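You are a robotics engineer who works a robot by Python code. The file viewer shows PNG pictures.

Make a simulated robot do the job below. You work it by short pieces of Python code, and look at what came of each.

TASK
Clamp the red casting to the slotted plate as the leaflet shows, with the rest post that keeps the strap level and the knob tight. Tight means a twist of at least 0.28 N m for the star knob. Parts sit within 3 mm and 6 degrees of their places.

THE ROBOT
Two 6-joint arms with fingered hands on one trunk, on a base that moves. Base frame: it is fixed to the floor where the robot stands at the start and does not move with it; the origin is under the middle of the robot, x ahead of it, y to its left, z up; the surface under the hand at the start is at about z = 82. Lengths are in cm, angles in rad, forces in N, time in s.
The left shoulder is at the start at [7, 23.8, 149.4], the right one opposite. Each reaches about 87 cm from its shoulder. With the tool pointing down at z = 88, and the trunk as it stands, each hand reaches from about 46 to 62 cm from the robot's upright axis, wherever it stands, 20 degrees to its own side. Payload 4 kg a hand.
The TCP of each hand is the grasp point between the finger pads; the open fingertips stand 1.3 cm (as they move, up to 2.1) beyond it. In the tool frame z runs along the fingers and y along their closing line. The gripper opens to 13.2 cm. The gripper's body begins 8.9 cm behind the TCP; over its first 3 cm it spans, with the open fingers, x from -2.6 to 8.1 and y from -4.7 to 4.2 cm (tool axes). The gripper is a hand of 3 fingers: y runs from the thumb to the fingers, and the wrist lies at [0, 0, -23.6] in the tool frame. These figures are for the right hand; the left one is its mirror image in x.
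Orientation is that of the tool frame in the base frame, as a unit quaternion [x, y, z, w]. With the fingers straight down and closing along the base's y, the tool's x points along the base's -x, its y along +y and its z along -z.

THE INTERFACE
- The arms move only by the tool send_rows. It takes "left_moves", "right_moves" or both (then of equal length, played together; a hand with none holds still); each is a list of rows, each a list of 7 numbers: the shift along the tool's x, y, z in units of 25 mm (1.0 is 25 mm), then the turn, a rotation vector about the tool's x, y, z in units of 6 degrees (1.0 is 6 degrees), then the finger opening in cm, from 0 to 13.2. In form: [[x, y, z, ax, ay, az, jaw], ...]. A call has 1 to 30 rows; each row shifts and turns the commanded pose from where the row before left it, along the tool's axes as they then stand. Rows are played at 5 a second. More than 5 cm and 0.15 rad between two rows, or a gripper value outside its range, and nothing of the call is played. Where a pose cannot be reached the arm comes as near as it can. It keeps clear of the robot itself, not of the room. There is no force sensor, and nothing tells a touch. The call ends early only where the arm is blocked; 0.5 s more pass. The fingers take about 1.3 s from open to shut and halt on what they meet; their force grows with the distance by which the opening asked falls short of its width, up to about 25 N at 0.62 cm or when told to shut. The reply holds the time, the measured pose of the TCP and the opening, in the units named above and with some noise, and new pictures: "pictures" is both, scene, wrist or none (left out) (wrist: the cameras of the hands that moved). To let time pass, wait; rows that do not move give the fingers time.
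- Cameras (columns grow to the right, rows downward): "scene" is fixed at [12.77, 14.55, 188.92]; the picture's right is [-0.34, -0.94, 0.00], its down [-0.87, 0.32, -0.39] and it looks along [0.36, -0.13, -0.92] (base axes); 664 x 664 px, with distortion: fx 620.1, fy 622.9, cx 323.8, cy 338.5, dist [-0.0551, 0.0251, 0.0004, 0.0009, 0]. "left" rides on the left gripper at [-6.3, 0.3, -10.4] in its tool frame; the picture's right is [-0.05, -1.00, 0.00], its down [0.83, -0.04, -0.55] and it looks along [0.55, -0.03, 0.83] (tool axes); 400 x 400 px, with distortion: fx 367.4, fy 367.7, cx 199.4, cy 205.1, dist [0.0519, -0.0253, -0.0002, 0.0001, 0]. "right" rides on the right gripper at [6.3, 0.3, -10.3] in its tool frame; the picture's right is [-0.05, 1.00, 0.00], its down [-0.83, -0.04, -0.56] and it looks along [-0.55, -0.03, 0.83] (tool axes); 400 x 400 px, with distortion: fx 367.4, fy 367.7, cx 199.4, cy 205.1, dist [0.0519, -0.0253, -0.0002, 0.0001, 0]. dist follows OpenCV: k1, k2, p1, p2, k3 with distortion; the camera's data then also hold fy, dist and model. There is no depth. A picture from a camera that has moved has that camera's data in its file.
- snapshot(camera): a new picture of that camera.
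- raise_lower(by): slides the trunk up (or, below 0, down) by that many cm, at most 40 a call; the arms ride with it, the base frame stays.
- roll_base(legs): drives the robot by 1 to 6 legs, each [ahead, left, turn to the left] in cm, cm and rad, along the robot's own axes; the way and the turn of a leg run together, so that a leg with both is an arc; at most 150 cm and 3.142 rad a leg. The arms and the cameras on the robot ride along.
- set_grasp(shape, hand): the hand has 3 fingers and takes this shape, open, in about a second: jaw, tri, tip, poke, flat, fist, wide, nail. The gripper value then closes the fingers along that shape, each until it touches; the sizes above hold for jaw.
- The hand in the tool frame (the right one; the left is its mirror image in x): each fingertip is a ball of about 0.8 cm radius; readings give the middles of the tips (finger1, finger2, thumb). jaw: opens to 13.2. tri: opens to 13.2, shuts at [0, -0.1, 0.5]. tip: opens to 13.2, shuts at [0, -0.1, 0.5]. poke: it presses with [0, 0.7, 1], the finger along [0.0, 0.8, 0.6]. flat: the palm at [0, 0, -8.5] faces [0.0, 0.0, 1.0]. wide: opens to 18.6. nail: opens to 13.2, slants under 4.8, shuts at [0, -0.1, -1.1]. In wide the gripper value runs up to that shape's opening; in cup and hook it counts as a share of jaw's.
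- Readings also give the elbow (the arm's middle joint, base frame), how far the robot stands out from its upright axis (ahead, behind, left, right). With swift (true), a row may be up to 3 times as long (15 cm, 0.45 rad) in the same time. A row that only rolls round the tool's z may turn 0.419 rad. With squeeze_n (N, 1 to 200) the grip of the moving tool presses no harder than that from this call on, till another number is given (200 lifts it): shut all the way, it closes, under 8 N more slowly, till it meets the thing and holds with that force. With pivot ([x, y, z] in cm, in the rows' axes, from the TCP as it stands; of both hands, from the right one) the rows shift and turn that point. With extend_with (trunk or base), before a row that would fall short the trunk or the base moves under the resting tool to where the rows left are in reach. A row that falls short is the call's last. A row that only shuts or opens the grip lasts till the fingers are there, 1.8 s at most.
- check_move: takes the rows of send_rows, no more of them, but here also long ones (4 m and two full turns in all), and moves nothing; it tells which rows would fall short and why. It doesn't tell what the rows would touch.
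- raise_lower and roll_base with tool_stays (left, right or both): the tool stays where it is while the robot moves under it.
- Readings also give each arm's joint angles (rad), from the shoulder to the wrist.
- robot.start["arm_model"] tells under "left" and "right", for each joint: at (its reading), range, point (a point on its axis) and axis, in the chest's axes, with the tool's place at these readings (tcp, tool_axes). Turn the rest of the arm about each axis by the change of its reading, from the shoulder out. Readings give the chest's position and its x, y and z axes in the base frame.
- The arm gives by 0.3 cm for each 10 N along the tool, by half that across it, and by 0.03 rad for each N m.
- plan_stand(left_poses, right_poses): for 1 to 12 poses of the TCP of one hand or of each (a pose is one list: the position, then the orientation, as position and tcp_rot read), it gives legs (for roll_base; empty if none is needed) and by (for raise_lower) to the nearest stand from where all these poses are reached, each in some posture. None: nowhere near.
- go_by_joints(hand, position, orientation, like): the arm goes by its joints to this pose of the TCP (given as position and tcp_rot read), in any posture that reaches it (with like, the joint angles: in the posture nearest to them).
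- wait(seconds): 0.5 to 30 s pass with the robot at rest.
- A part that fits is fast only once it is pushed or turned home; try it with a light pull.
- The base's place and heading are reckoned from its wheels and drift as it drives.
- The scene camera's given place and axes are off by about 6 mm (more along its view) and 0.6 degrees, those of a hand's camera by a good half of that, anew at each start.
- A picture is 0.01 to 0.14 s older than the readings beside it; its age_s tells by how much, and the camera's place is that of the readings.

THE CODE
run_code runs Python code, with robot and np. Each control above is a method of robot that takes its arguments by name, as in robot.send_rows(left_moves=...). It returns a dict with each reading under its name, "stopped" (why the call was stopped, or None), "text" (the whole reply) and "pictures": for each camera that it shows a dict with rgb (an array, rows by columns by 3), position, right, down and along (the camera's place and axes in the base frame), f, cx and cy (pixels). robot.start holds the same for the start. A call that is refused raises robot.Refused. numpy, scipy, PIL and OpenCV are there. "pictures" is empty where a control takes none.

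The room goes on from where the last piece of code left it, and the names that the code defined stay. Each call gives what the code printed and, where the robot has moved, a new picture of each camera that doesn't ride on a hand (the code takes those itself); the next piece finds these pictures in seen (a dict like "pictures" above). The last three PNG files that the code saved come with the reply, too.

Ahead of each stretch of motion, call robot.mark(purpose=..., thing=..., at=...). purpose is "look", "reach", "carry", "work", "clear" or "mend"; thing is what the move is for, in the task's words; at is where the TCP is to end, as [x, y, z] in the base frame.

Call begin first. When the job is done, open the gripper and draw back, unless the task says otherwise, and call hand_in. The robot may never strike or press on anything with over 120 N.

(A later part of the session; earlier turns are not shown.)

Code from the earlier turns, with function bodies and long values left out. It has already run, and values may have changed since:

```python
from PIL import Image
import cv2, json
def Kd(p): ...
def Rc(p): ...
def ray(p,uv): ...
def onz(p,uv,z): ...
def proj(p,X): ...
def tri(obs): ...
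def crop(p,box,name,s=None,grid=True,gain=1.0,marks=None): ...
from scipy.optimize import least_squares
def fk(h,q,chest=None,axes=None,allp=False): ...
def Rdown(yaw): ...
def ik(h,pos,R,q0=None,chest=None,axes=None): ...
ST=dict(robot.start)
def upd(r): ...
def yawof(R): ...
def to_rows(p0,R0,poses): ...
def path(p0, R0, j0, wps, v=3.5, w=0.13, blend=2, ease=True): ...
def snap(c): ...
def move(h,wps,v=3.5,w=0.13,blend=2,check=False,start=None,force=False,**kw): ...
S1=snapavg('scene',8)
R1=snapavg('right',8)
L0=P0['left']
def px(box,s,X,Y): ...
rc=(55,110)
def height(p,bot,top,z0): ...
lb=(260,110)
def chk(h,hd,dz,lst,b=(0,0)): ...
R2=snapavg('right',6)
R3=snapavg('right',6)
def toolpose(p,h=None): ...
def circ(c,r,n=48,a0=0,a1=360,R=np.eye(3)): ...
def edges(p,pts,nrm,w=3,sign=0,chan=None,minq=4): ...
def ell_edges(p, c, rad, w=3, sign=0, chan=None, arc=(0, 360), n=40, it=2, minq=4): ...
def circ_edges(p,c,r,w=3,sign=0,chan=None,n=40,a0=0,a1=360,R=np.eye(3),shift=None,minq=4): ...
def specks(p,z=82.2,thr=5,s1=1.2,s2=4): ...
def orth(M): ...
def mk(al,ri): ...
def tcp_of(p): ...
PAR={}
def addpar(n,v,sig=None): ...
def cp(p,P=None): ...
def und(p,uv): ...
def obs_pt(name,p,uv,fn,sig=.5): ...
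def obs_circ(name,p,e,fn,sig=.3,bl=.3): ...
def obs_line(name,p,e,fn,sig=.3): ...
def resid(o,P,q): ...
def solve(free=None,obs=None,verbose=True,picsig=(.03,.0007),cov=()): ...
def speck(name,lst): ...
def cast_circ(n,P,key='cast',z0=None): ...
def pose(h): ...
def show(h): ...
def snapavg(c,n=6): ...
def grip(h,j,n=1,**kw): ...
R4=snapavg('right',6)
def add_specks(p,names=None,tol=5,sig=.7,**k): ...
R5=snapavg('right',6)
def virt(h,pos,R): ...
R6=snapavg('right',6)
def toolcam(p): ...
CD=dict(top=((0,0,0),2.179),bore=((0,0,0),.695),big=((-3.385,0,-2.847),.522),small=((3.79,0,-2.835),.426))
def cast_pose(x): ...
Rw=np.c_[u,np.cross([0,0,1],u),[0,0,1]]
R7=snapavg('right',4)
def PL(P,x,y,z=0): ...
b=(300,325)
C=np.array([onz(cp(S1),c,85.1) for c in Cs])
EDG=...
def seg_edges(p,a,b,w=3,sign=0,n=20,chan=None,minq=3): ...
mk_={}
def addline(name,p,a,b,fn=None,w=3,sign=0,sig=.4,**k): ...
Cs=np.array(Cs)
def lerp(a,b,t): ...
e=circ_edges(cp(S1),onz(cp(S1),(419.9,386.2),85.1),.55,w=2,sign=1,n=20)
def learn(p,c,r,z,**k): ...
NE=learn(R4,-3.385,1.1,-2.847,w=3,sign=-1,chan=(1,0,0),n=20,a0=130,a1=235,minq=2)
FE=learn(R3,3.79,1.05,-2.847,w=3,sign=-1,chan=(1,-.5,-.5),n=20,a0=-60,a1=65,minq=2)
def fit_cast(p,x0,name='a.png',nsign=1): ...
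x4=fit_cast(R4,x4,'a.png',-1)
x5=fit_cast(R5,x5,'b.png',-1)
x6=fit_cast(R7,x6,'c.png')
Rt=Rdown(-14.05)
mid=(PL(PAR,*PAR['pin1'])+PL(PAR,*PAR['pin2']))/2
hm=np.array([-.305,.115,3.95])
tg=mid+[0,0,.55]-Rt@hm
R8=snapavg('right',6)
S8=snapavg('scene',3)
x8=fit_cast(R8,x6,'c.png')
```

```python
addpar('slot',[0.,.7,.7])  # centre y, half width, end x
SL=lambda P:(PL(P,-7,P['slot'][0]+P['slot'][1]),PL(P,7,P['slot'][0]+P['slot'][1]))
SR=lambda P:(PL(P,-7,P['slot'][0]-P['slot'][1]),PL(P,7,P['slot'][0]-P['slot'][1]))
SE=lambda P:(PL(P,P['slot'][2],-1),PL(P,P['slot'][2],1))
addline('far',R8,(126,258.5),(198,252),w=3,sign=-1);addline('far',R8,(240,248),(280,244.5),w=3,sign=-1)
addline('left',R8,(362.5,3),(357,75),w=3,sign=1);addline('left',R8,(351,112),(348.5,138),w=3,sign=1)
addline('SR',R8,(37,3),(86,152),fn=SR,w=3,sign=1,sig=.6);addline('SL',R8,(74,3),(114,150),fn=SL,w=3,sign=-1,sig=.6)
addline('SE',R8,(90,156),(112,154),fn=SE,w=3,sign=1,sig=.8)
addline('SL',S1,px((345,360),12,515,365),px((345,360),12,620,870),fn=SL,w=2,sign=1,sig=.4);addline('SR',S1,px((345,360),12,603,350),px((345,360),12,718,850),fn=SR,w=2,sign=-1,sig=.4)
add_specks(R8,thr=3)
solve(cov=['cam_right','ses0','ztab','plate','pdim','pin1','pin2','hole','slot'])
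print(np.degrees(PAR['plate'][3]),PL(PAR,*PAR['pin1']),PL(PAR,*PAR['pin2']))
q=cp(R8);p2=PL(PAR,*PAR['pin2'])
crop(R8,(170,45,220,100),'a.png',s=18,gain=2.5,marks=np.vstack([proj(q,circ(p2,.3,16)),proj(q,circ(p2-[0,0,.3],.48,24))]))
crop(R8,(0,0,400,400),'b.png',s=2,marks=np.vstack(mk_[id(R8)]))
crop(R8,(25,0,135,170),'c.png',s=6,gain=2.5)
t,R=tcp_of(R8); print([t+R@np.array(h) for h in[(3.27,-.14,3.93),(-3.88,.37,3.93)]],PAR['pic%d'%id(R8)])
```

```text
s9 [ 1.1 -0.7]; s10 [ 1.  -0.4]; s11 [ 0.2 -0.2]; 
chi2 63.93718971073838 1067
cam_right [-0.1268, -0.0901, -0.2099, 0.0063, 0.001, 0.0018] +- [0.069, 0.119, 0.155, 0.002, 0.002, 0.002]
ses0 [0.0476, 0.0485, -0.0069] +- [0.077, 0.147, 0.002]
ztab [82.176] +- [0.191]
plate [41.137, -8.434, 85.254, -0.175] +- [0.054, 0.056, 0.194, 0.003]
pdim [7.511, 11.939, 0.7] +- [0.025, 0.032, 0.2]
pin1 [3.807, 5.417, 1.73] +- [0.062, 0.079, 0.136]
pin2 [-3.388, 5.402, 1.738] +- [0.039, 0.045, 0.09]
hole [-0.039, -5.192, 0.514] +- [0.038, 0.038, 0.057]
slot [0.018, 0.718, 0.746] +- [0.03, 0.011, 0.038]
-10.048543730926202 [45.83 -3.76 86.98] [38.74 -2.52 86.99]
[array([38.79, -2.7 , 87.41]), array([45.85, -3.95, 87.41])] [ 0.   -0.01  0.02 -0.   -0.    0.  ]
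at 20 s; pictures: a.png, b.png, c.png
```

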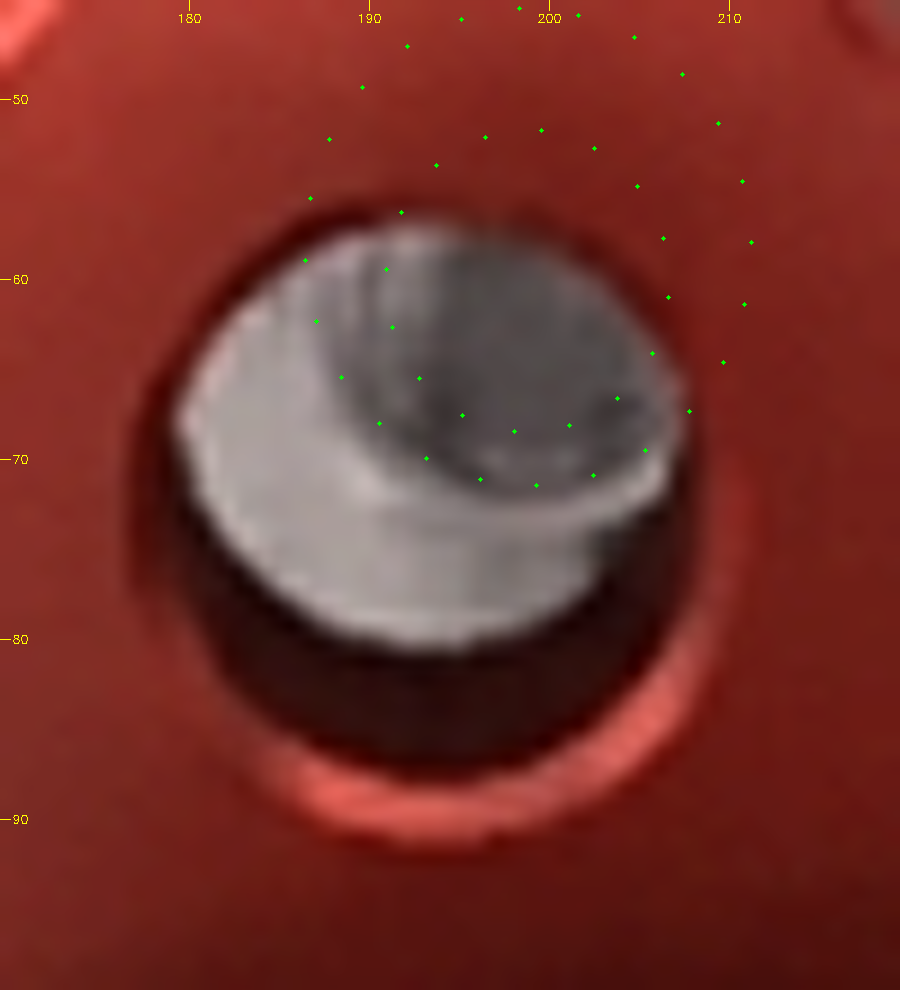

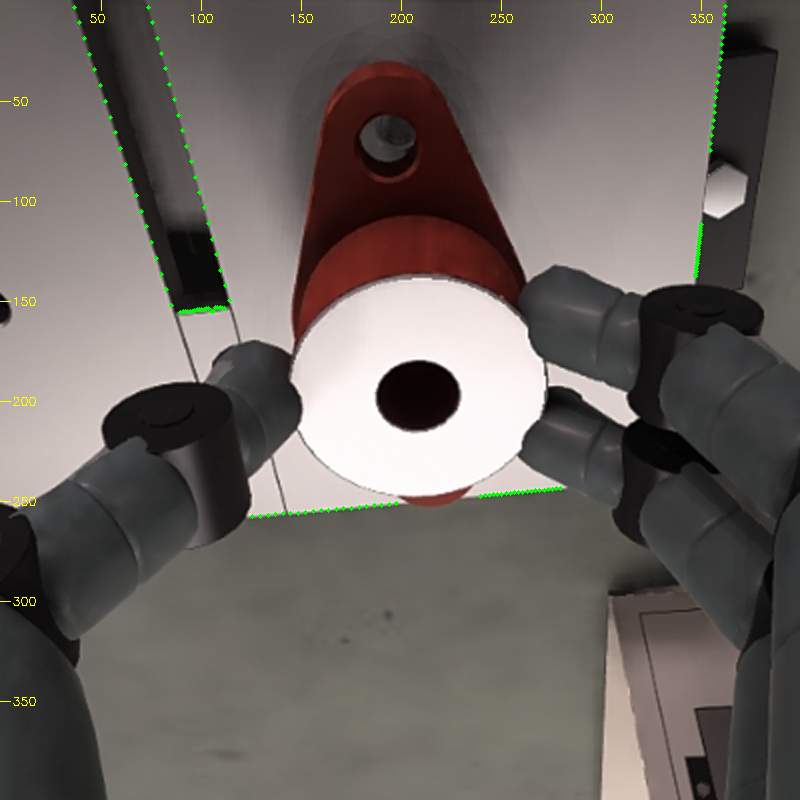

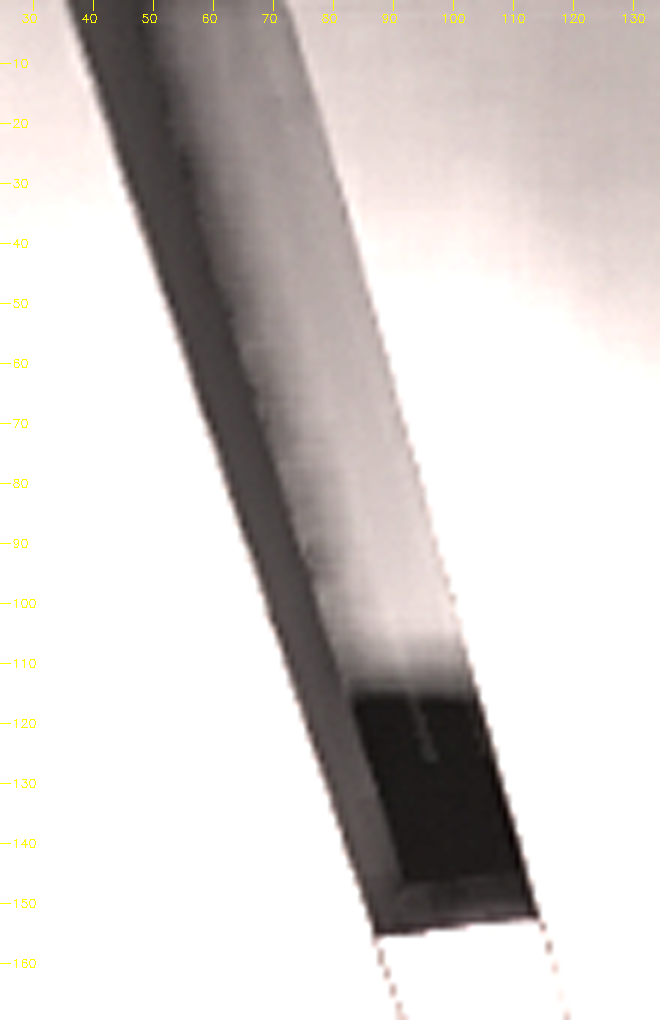

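```python
t,R=pose('right'); d=np.array([-0.05,0.185,0])
r=move('right',[(t+d+[0,0,-.1],R,3.2,.2),(t+d+[0,0,-2.25],R,3.2,.45)],blend=1)
R9=snapavg('right',6);S9=snapavg('scene',3)
x9=fit_cast(R9,x8,'c.png');print(ST['right_fingertips'])
t,R=tcp_of(R9);c,Rk=cast_pose(x9);print('top',t+R@c,'holes',t+R@(c+Rk@[-3.385,0,-3.9]),t+R@(c+Rk@[3.79,0,-3.9]))
crop(R9,(0,0,400,400),'a.png',s=3)
```

```text
right [41.88 -3.16 89.34] yaw -14.1 z-axis [0.0, -0.003, -1.0] read [41.89, -3.25, 89.13] grip 3.87 q [-0.136, -0.164, 0.0, 1.778, -0.164, -1.639, -0.962] t 22.1
cast in tool [-0.16  0.17  0.09] tilt deg [ 1.05 -0.43] yaw -4.176646934784478 rms 0.5640298338312653 holes [ 3.18 -0.15  4.01] [-3.97  0.38  3.96]
[[1.14, 2.53, 0.49], [-1.12, 2.55, 0.31], [0.04, -2.64, 0.27]]
top [42.08 -3.03 89.25] holes [38.76 -2.54 85.33] [45.83 -3.77 85.38]
at 22 s; pictures: scene, c.png, a.png
```

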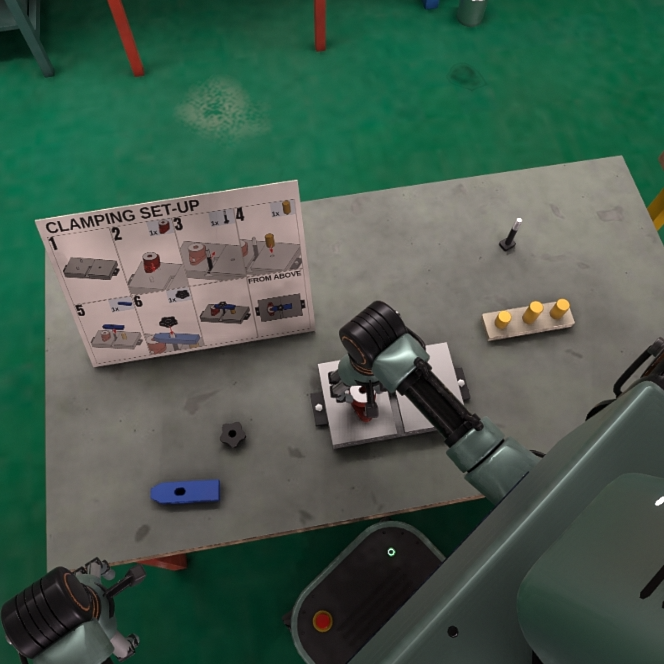

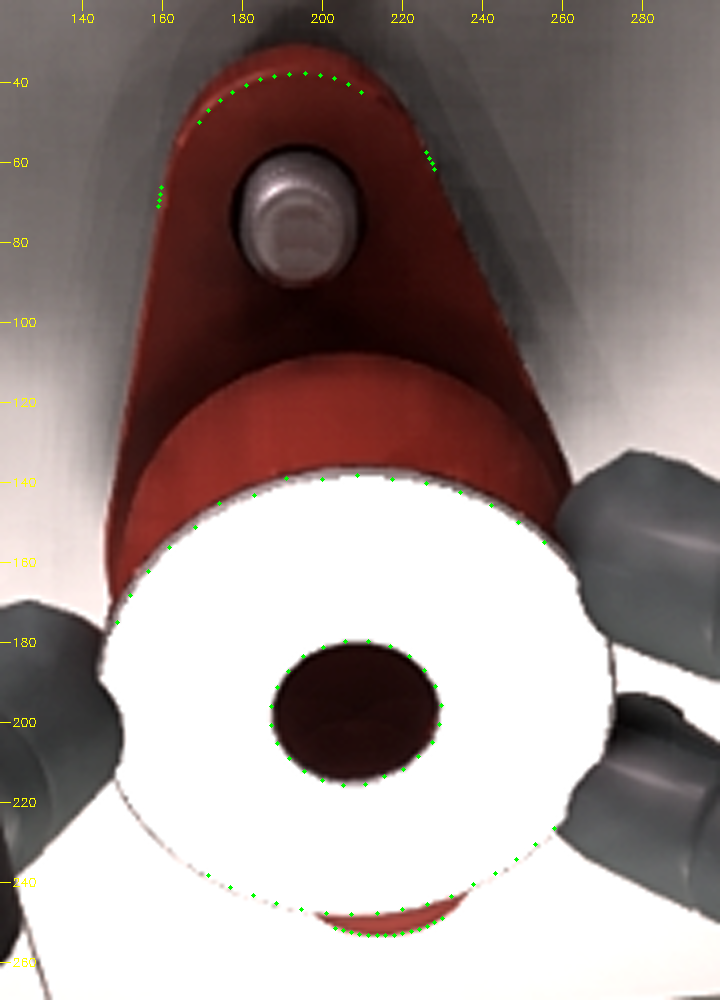

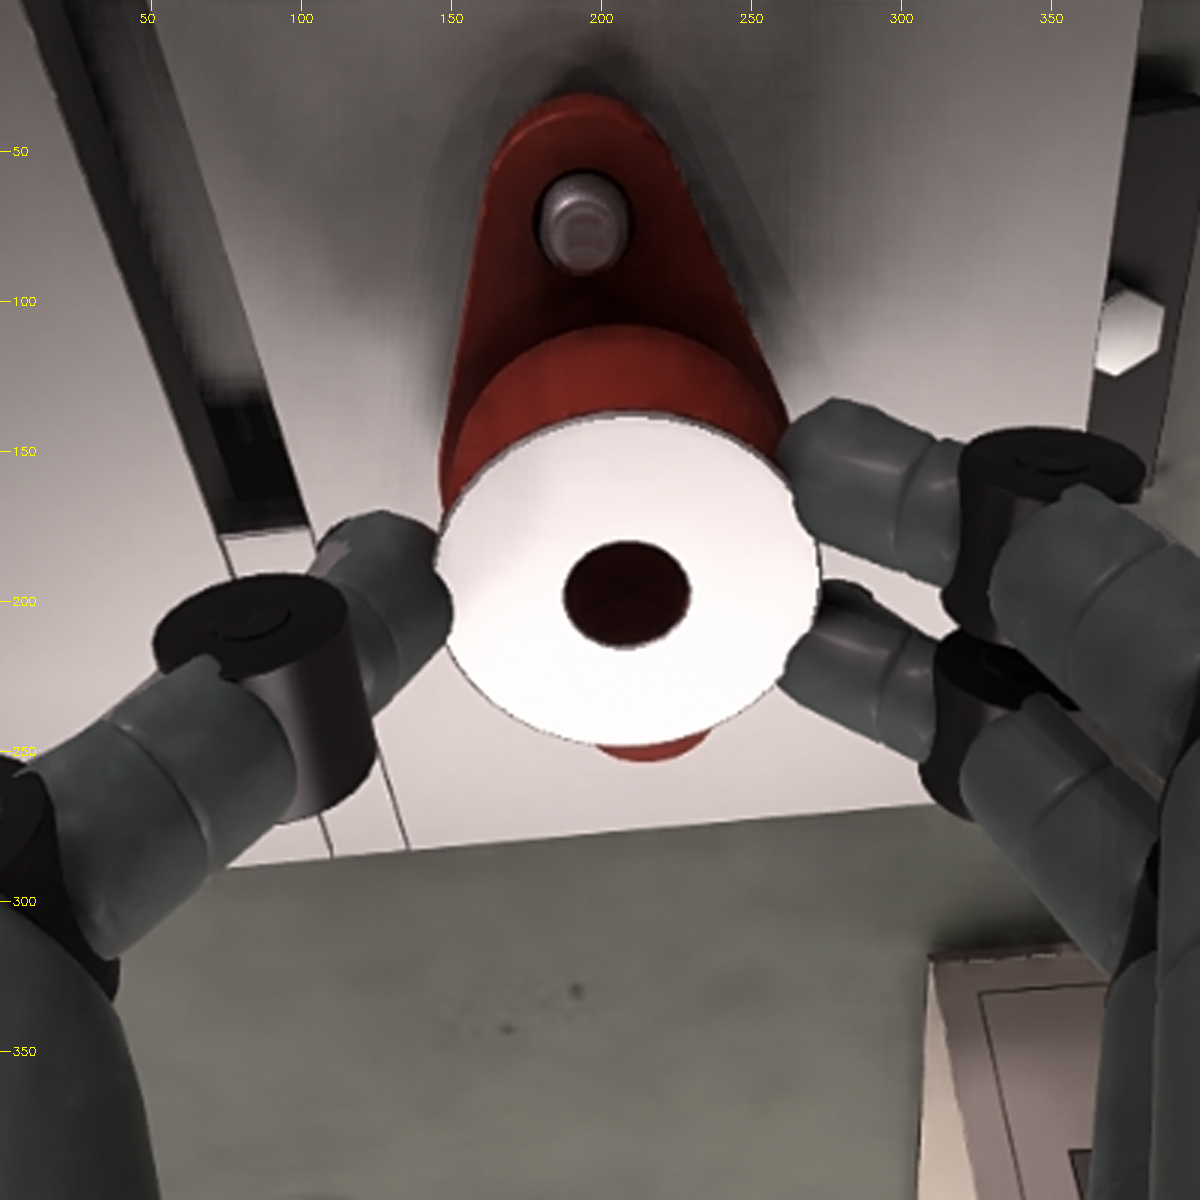

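```python
robot.mark(purpose='clear',thing='red casting',at=[42,-3.2,93])
r=grip('right',5.6)
R10=snapavg('right',6)
x10=fit_cast(R10,x9,'c.png')
t,R=tcp_of(R10);c,Rk=cast_pose(x10);print('top',t+R@c,'holes',t+R@(c+Rk@[-3.385,0,-3.9]),t+R@(c+Rk@[3.79,0,-3.9]))
def ortho(p,c,half,z,name,s=None,gain=1.,ang=0,step=1):
    q=cp(p); n=900; a=np.linspace(half,-half,n); X,Y=np.meshgrid(a,a,indexing='ij'); co,si=np.cos(np.radians(ang)),np.sin(np.radians(ang))
    W=np.c_[c[0]+co*X.ravel()-si*Y.ravel(),c[1]+si*X.ravel()+co*Y.ravel(),np.full(n*n,z)]
    Yc=(W-q['position'])@q['R']; x=Yc[:,0]/Yc[:,2];y=Yc[:,1]/Yc[:,2];k=q['dist'];r2=x*x+y*y;f=1+k[0]*r2+k[1]*r2*r2
    u=(x*f+2*k[2]*x*y+k[3]*(r2+2*x*x))*q['f']+q['cx'];v=(y*f+k[2]*(r2+2*y*y)+2*k[3]*x*y)*q['fy']+q['cy']
    im=cv2.remap(np.clip(p['rgb']*float(gain),0,255).astype(np.uint8),u.reshape(n,n).astype(np.float32),v.reshape(n,n).astype(np.float32),cv2.INTER_CUBIC)
    for k in np.arange(-int(half/step),int(half/step)+1)*step:
        i=int(round((half-k)/(2*half)*(n-1))); 
        for j in range(0,n,12): im[min(i,n-1),j:j+3]=(255,255,0); im[j:j+3,min(i,n-1)]=(255,255,0)
        cv2.putText(im,'%g'%k,(2,i-2),0,.45,(0,255,255),1);cv2.putText(im,'%g'%k,(i+2,14),0,.45,(0,255,255),1)
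    if name: Image.fromarray(im).save(name)
    return im
top,_=tri([(cp(S1),px((370,200),5,746,101)),(cp(R1),px(rc,11,190,735))]);print('bolt top',top,_)
ortho(R1,top,3,82.8,'a.png',gain=1.5,ang=12);ortho(S1,top,3,82.8,'b.png',gain=1.8,ang=12)
```

```text
right [41.74 -3.08 89.25] yaw -13.9 z-axis [-0.001, -0.003, -1.0] read [41.83, -3.13, 89.12] grip 5.57 q [-0.136, -0.164, 0.0, 1.777, -0.166, -1.639, -0.962] t 23.4
[[1.15, 3.53, 0.53], [-1.24, 3.47, 0.42], [0.09, -3.62, 0.42]]
cast in tool [-0.26  0.11  0.02] tilt deg [-0.22 -0.11] yaw -3.841708608850013 rms 0.5614582155374422 holes [ 3.11 -0.1   3.92] [-4.05  0.38  3.91]
top [42.01 -3.04 89.23] holes [38.69 -2.45 85.33] [45.75 -3.7  85.34]
bolt top [ 62.65 -43.09  90.7 ] [0.02, 0.02]
at 23 s; pictures: scene, c.png, a.png, b.png
```

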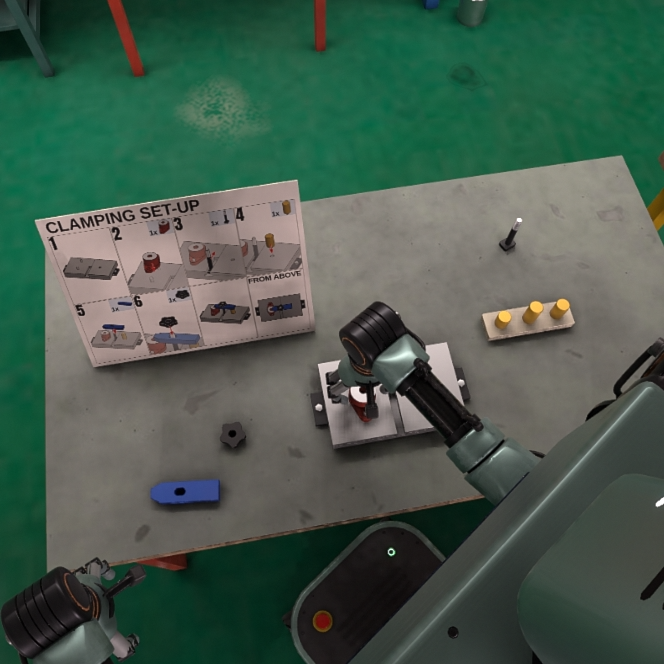

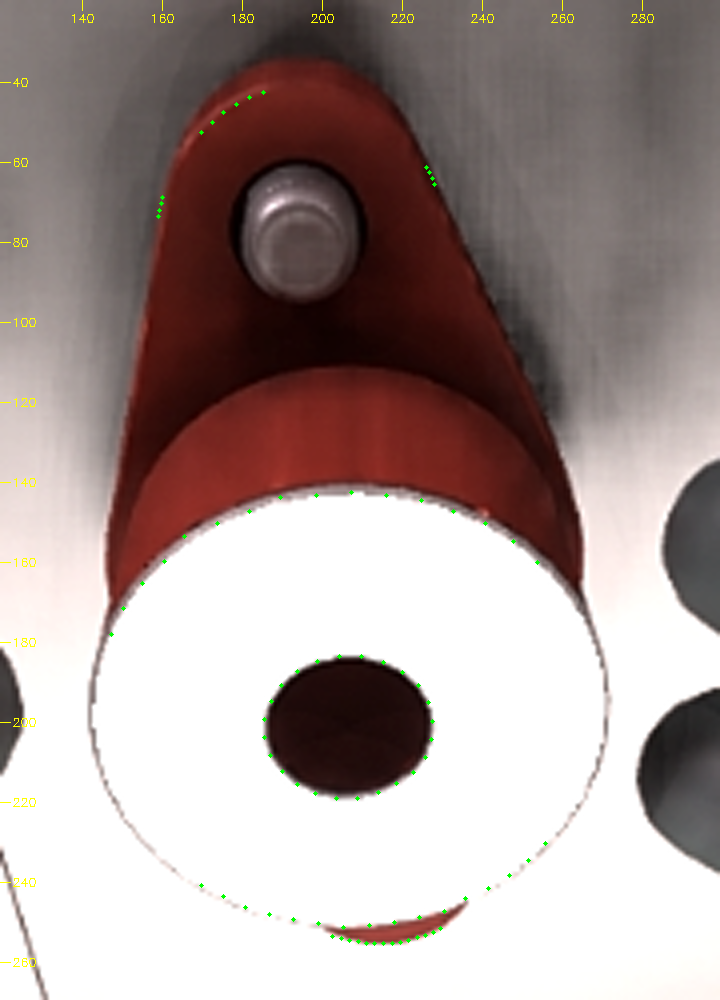

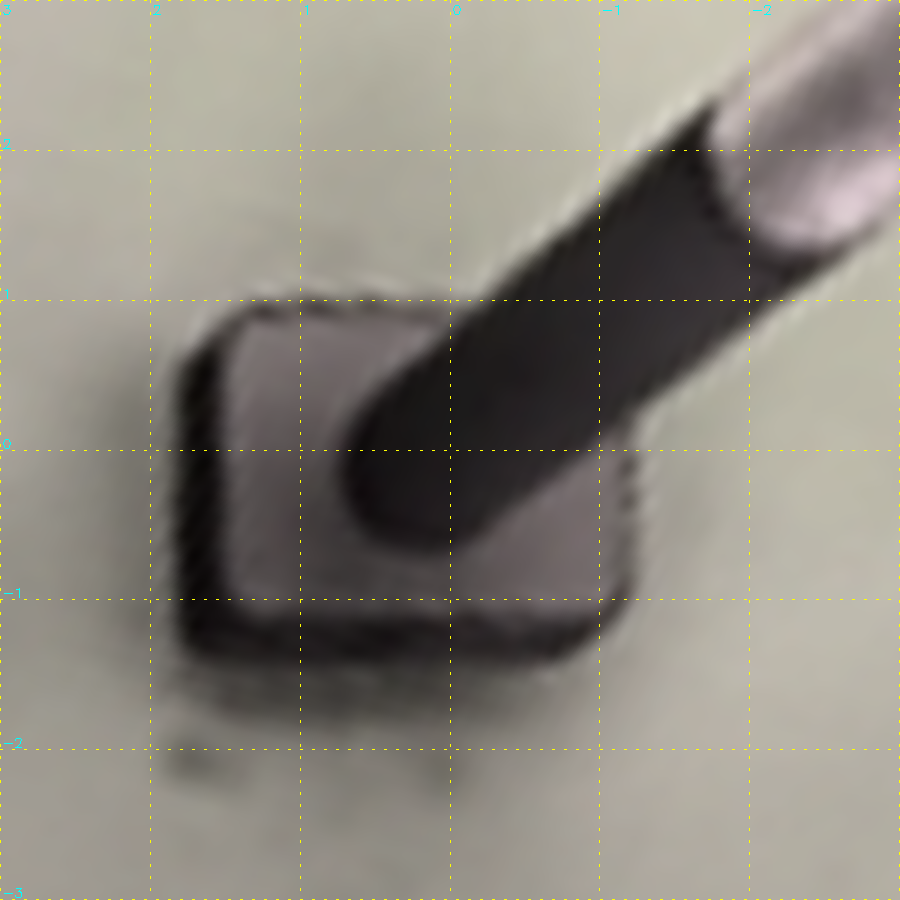

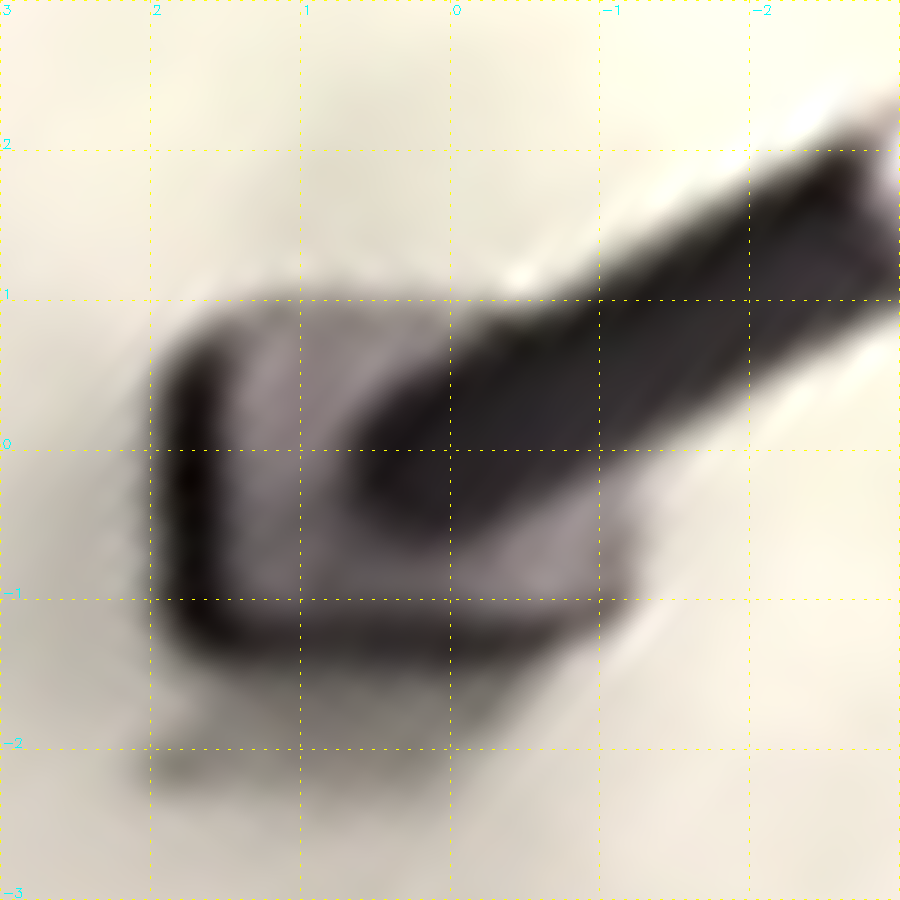

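```python
Sm=snapavg('scene',24)
crop(Sm,(380,420,420,445),'a.png',s=28,gain=1.8)
im=crop(R2,(345,225,400,300),'b.png',s=14,gain=1.8,grid=False); Image.fromarray(im).rotate(180).save('b.png')
q=cp(R8)
for uv,x in [((93,115.3),.746),((101,146.3),.746)]:
    o,v=ray(q,uv); a=PL(PAR,x,0);n=PL(PAR,1,0)-PL(PAR,0,0); X=o+v*((a-o)@n)/(v@n); print(X,X[2]-PAR['plate'][2])
crop(Sm,(195,235,230,275),'c.png',s=25,gain=1.3)
```

```text
[ 41.53 -10.46  79.05] -6.204464050641107
[41.83 -8.78 84.22] -1.034110082380593
at 23 s; pictures: a.png, b.png, c.png
```

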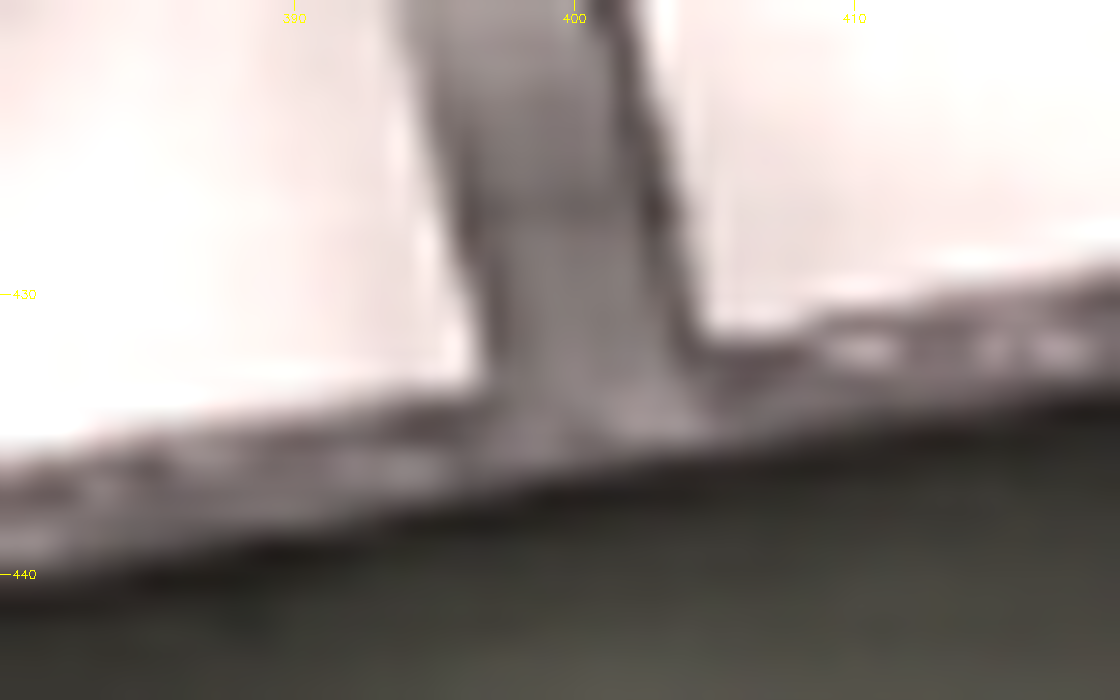

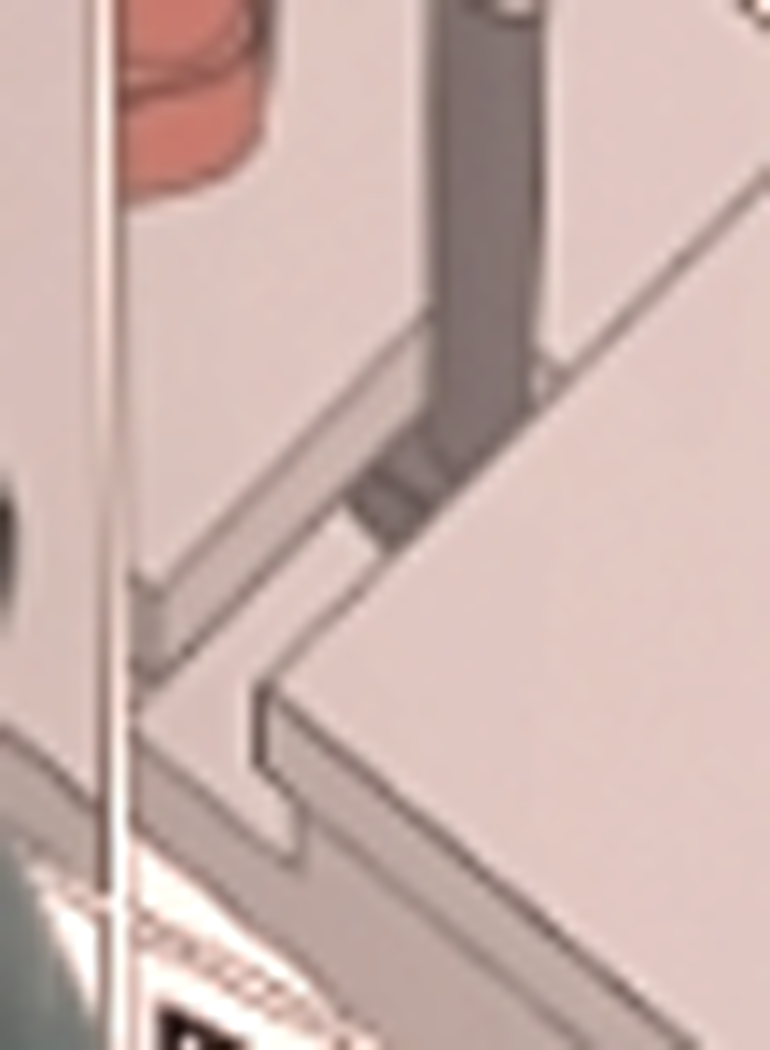

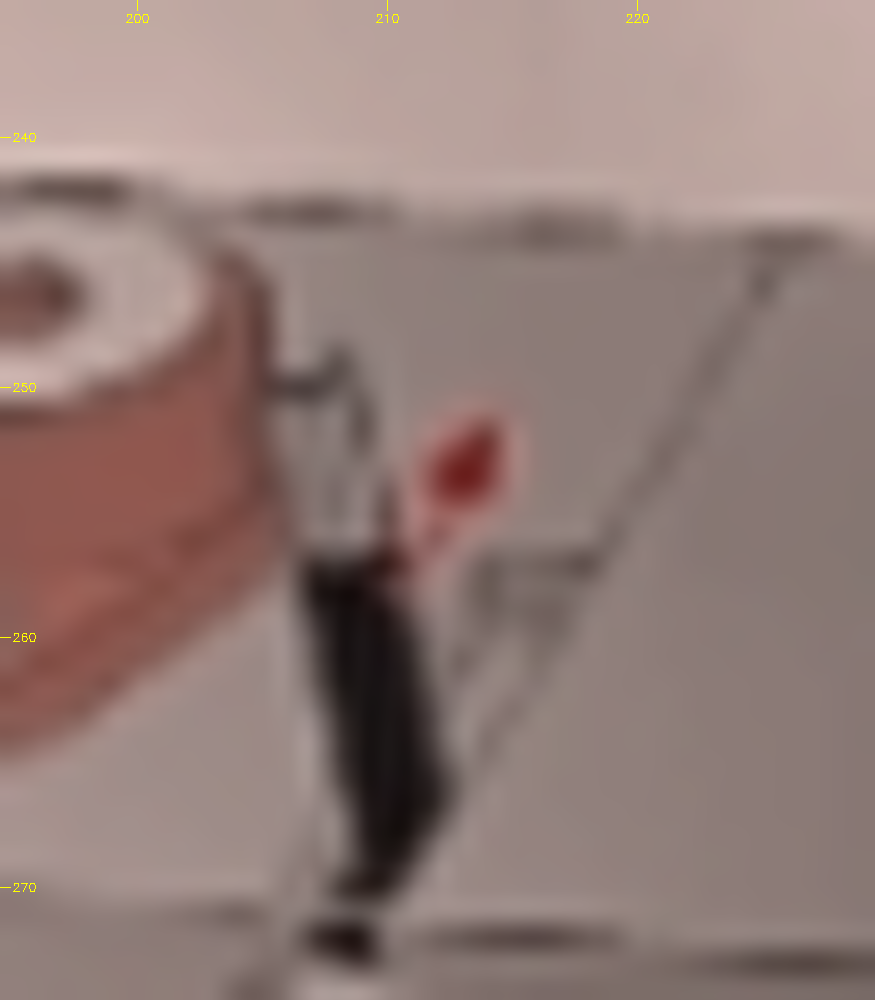

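```python
robot.mark(purpose='reach',thing='T-bolt',at=[62.6,-43,88.5])
t,R=pose('right')
r=move('right',[(t+[0,0,3],R,5.6,2),((47,-12,95),Rdown(-28),5),((62.6,-42.9,94.5),Rdown(-78),4.2)],v=4)
R11=snapavg('right',6);S11=snapavg('scene',6)
crop(R11,(0,0,400,400),'a.png',s=3)
crop(S11,(310,330,470,455),'b.png',s=7)
```

```text
right [ 62.56 -43.2   94.31] yaw -78.1 z-axis [-0.005, 0.005, -1.0] read [62.73, -43.13, 94.13] grip 4.32 q [0.232, 0.862, 0.0, 0.939, 0.857, -1.386, -0.284] t 27.6
at 28 s; pictures: scene, a.png, b.png
```

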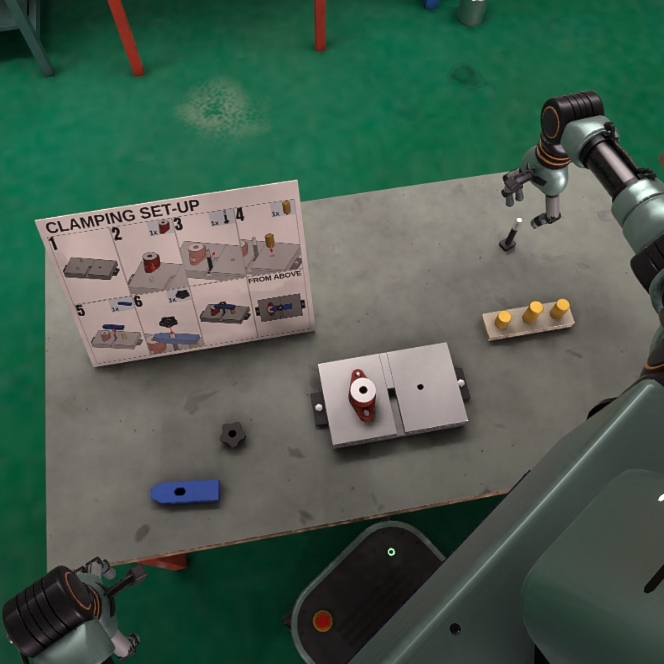

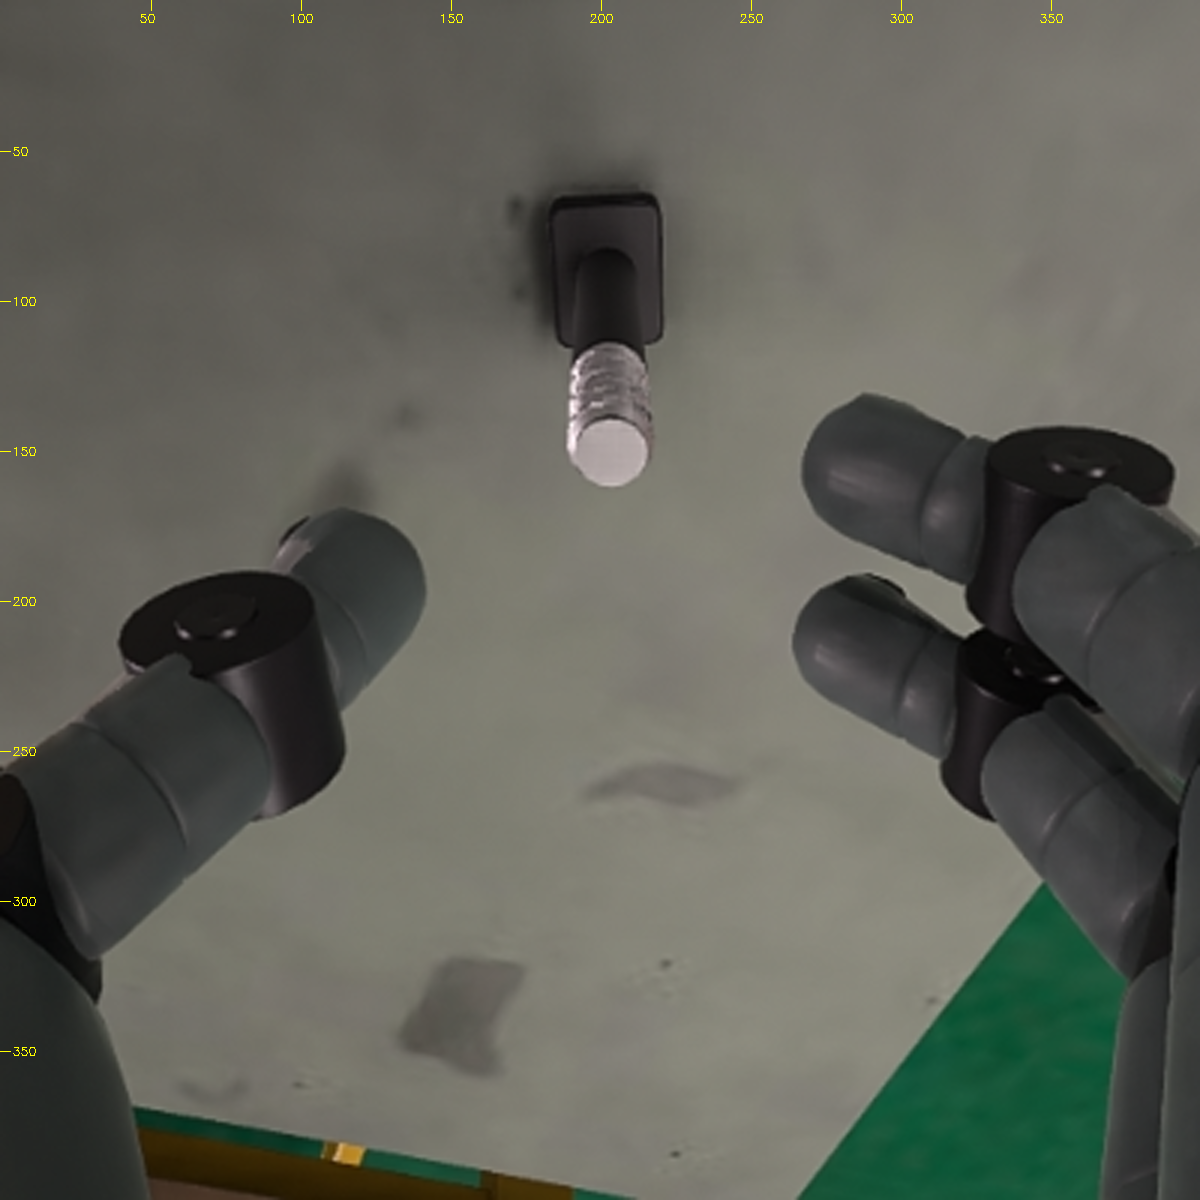

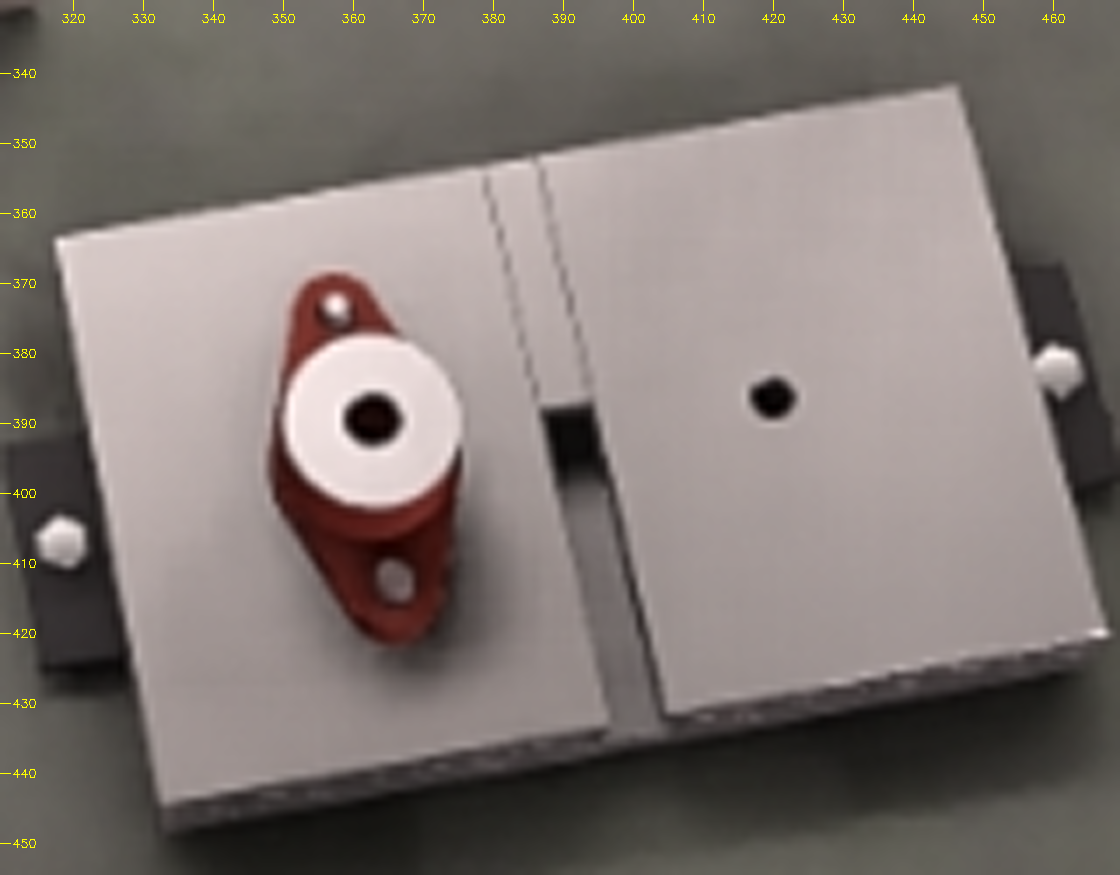

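```python
crop(R11,(165,50,240,170),'a.png',s=9,gain=2.2)
addpar('bolt',[62.6,-43.,np.radians(-78)]);addpar('bdim',[8.6,.5,1.4,1.05,.65]) # length, top r, half long, half wide, head t
def BL(P,x,y,z):
    c=P['bolt'];co,si=np.cos(c[2]),np.sin(c[2]); return np.array([c[0]+co*x-si*y,c[1]+si*x+co*y,P['ztab'][0]+z])
BT=lambda P:(BL(P,0,0,P['bdim'][0]),P['bdim'][1])
e=circ_edges(cp(R11),BT(PAR)[0],.5,sign=-1,shift=(203.2,150.2),w=2.5);obs_circ('btop',R11,e,BT);mk_[id(R11)]=[e]
e=circ_edges(cp(R1),BT(PAR)[0],.5,sign=-1,shift=px(rc,11,190,735),w=2);obs_circ('btop',R1,e,BT,bl=.6);mk_[id(R1)]=[e]
obs_pt('btop',S1,px((370,200),5,746,101),lambda P:BT(P)[0],.6)
def HE(sx,sy,top):
    def fn(P):
        d=P['bdim'];z=d[4] if top else 0.03
        return (BL(P,sx*d[2],-1,z),BL(P,sx*d[2],1,z)) if sx else (BL(P,-1,sy*d[3],z),BL(P,1,sy*d[3],z))
    return fn
addline('hn0',R11,(188,64.5),(214,64),fn=HE(-1,0,0),w=2,sign=-1,n=10)
addline('hn1',R11,(188,68.5),(214,68),fn=HE(-1,0,1),w=2,sign=1,n=10,minq=1.5,sig=.6)
addline('hl',R11,(219.5,70),(221,108),fn=HE(0,1,1),w=2,sign=-1,n=14)
addline('hr',R11,(183,70),(184.5,108),fn=HE(0,-1,1),w=2,sign=1,n=14,minq=1.5)
addline('hn0',R1,px(rc,11,540,195),px(rc,11,603,335),fn=HE(-1,0,0),w=2,sign=-1,n=8)
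addline('hn1',R1,px(rc,11,520,228),px(rc,11,583,365),fn=HE(-1,0,1),w=1.5,sign=1,n=8)
addline('hr0',R1,px(rc,11,310,230),px(rc,11,500,178),fn=HE(0,-1,0),w=2,sign=-1,n=8)
addline('hr1',R1,px(rc,11,310,258),px(rc,11,490,210),fn=HE(0,-1,1),w=1.5,sign=1,n=8)
addline('hf',R1,px(rc,11,268,298),px(rc,11,308,385),fn=HE(1,0,1),w=1.5,sign=1,n=8)
addline('hl',R1,px(rc,11,470,435),px(rc,11,580,408),fn=HE(0,1,1),w=1.5,sign=1,n=8)
add_specks(R11,thr=2.5)
solve(cov=['cam_right','ses0','ztab','plate','bolt','bdim'])
print(np.degrees(PAR['bolt'][2]))
crop(R11,(165,50,240,170),'b.png',s=9,gain=2.2,marks=np.vstack(mk_[id(R11)]));crop(R1,(55,110,135,195),'c.png',s=11,gain=1.5,marks=np.vstack(mk_[id(R1)]))
```

```text
s12 [1.6 2.4]; 
chi2 87.37454800903197 1244
  res s11 right [16] 0.71
cam_right [-0.1802, -0.1531, -0.2236, 0.0059, 0.0021, 0.0009] +- [0.033, 0.105, 0.153, 0.001, 0.001, 0.001]
ses0 [0.0873, -0.0323, -0.0063] +- [0.071, 0.128, 0.002]
ztab [82.119] +- [0.188]
plate [41.105, -8.479, 85.201, -0.174] +- [0.041, 0.036, 0.191, 0.002]
bolt [62.481, -42.953, -1.369] +- [0.033, 0.032, 0.01]
bdim [9.004, 0.491, 1.359, 1.076, 1.005] +- [0.051, 0.013, 0.016, 0.009, 0.058]
-78.41662369669105
at 28 s; pictures: a.png, b.png, c.png
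```

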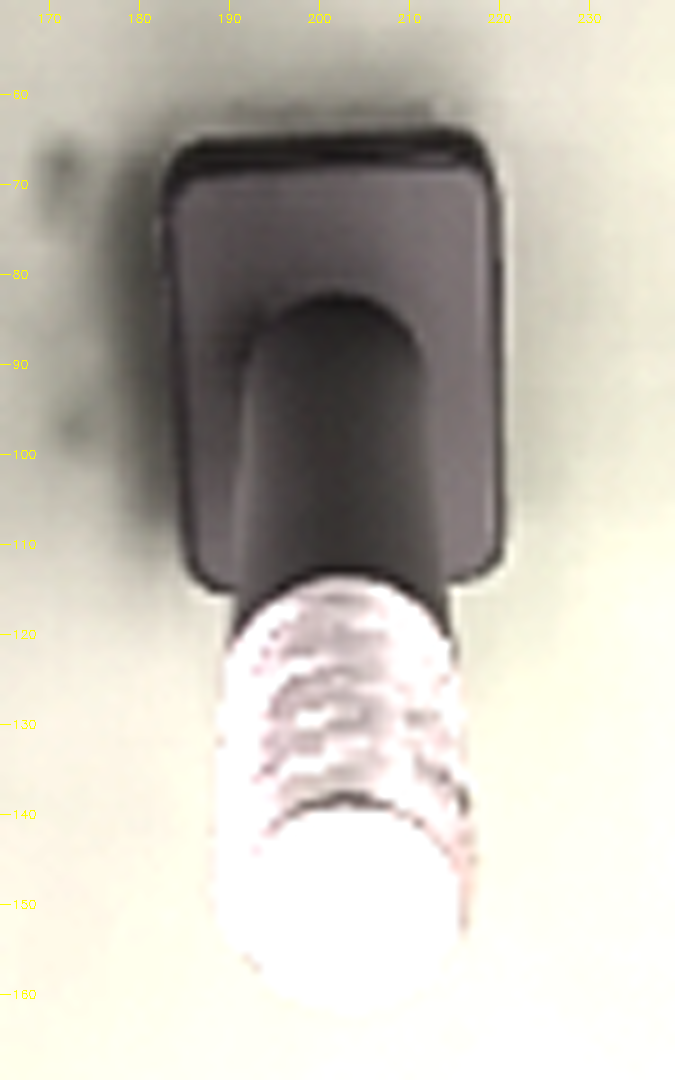

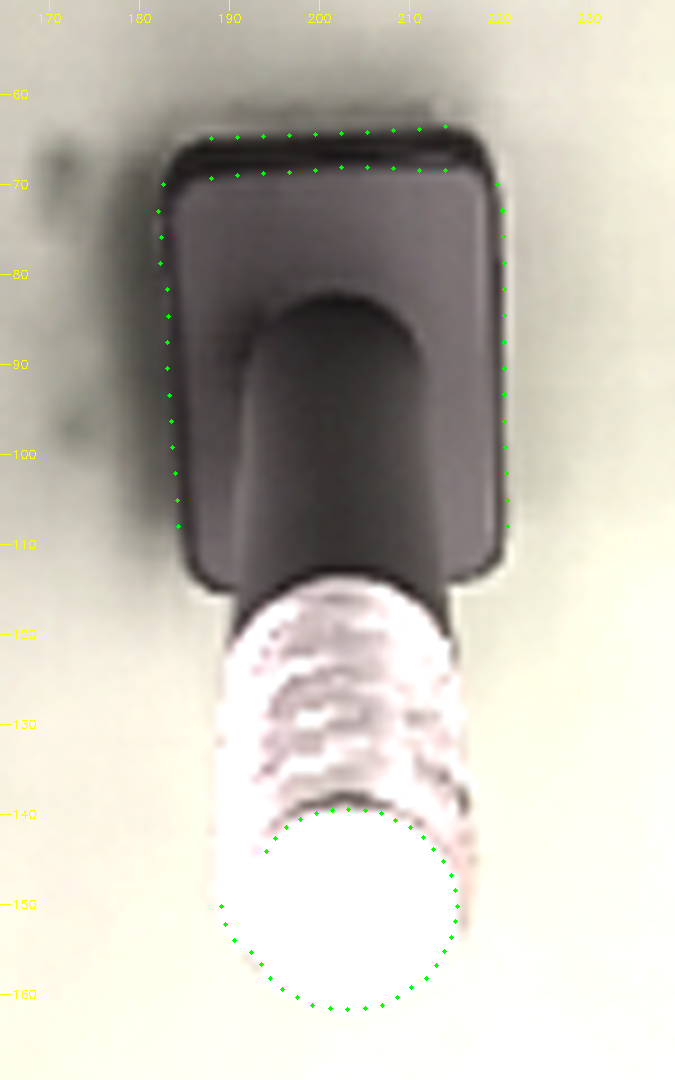

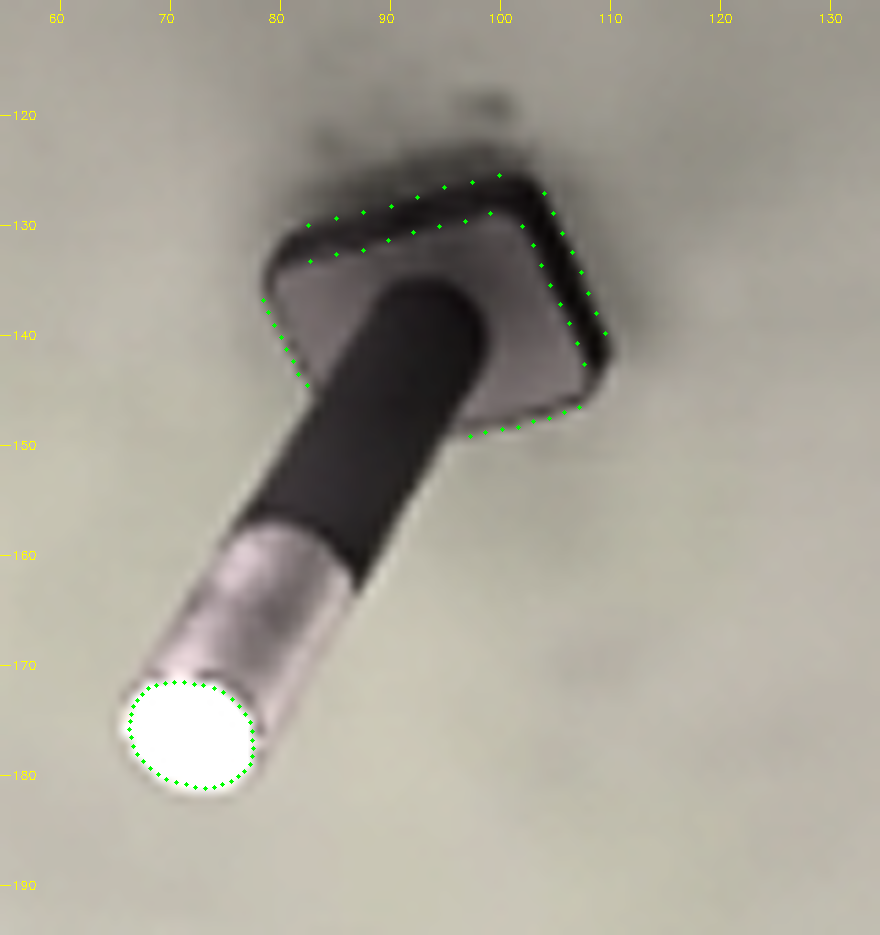

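```python
fit_cast(R5,x5,'c.png',-1);fit_cast(R8,x8,'c.png')
Rt=Rdown(-78.3); b=np.r_[PAR['bolt'][:2],88.6]; tg=b-Rt@np.array([-.04,.34,0]); print(tg)
r=move('right',[(tg+[0,0,3.5],Rt,4.0,1.5),(tg,Rt,3.0,1.5)])
R12=snapavg('right',6)
t,R=tcp_of(R12);print('bolt in tool',R.T@(BL(PAR,0,0,6)-t))
crop(R12,(0,0,400,400),'a.png',s=3,marks=proj(cp(R12),np.vstack([circ(BT(PAR)[0],.49,20),[BL(PAR,a*1.36,b*1.08,0) for a in(-1,1) for b in(-1,1)]])))
```

```text
cast in tool [ 0.04  0.15 -0.81] tilt deg [ 0.71 -0.44] yaw -4.124837999509252 rms 0.2908807384670453 holes [ 3.38 -0.14  3.12] [-3.77  0.38  3.07]
cast in tool [-0.09  0.14  0.1 ] tilt deg [ 1.36 -0.12] yaw -4.221495826045775 rms 0.5241959606894578 holes [ 3.28 -0.2   4.  ] [-3.88  0.32  3.99]
[ 62.14 -42.98  88.6 ]
right [ 62.3  -42.96  88.58] yaw -78.1 z-axis [0.003, 0.002, -1.0] read [62.46, -43.0, 88.47] grip 2.97 q [0.339, 0.754, 0.0, 0.691, 0.754, -1.243, -0.401] t 29.2
bolt in tool [-0.03  0.18  0.46]
at 29 s; pictures: scene, c.png, a.png
```

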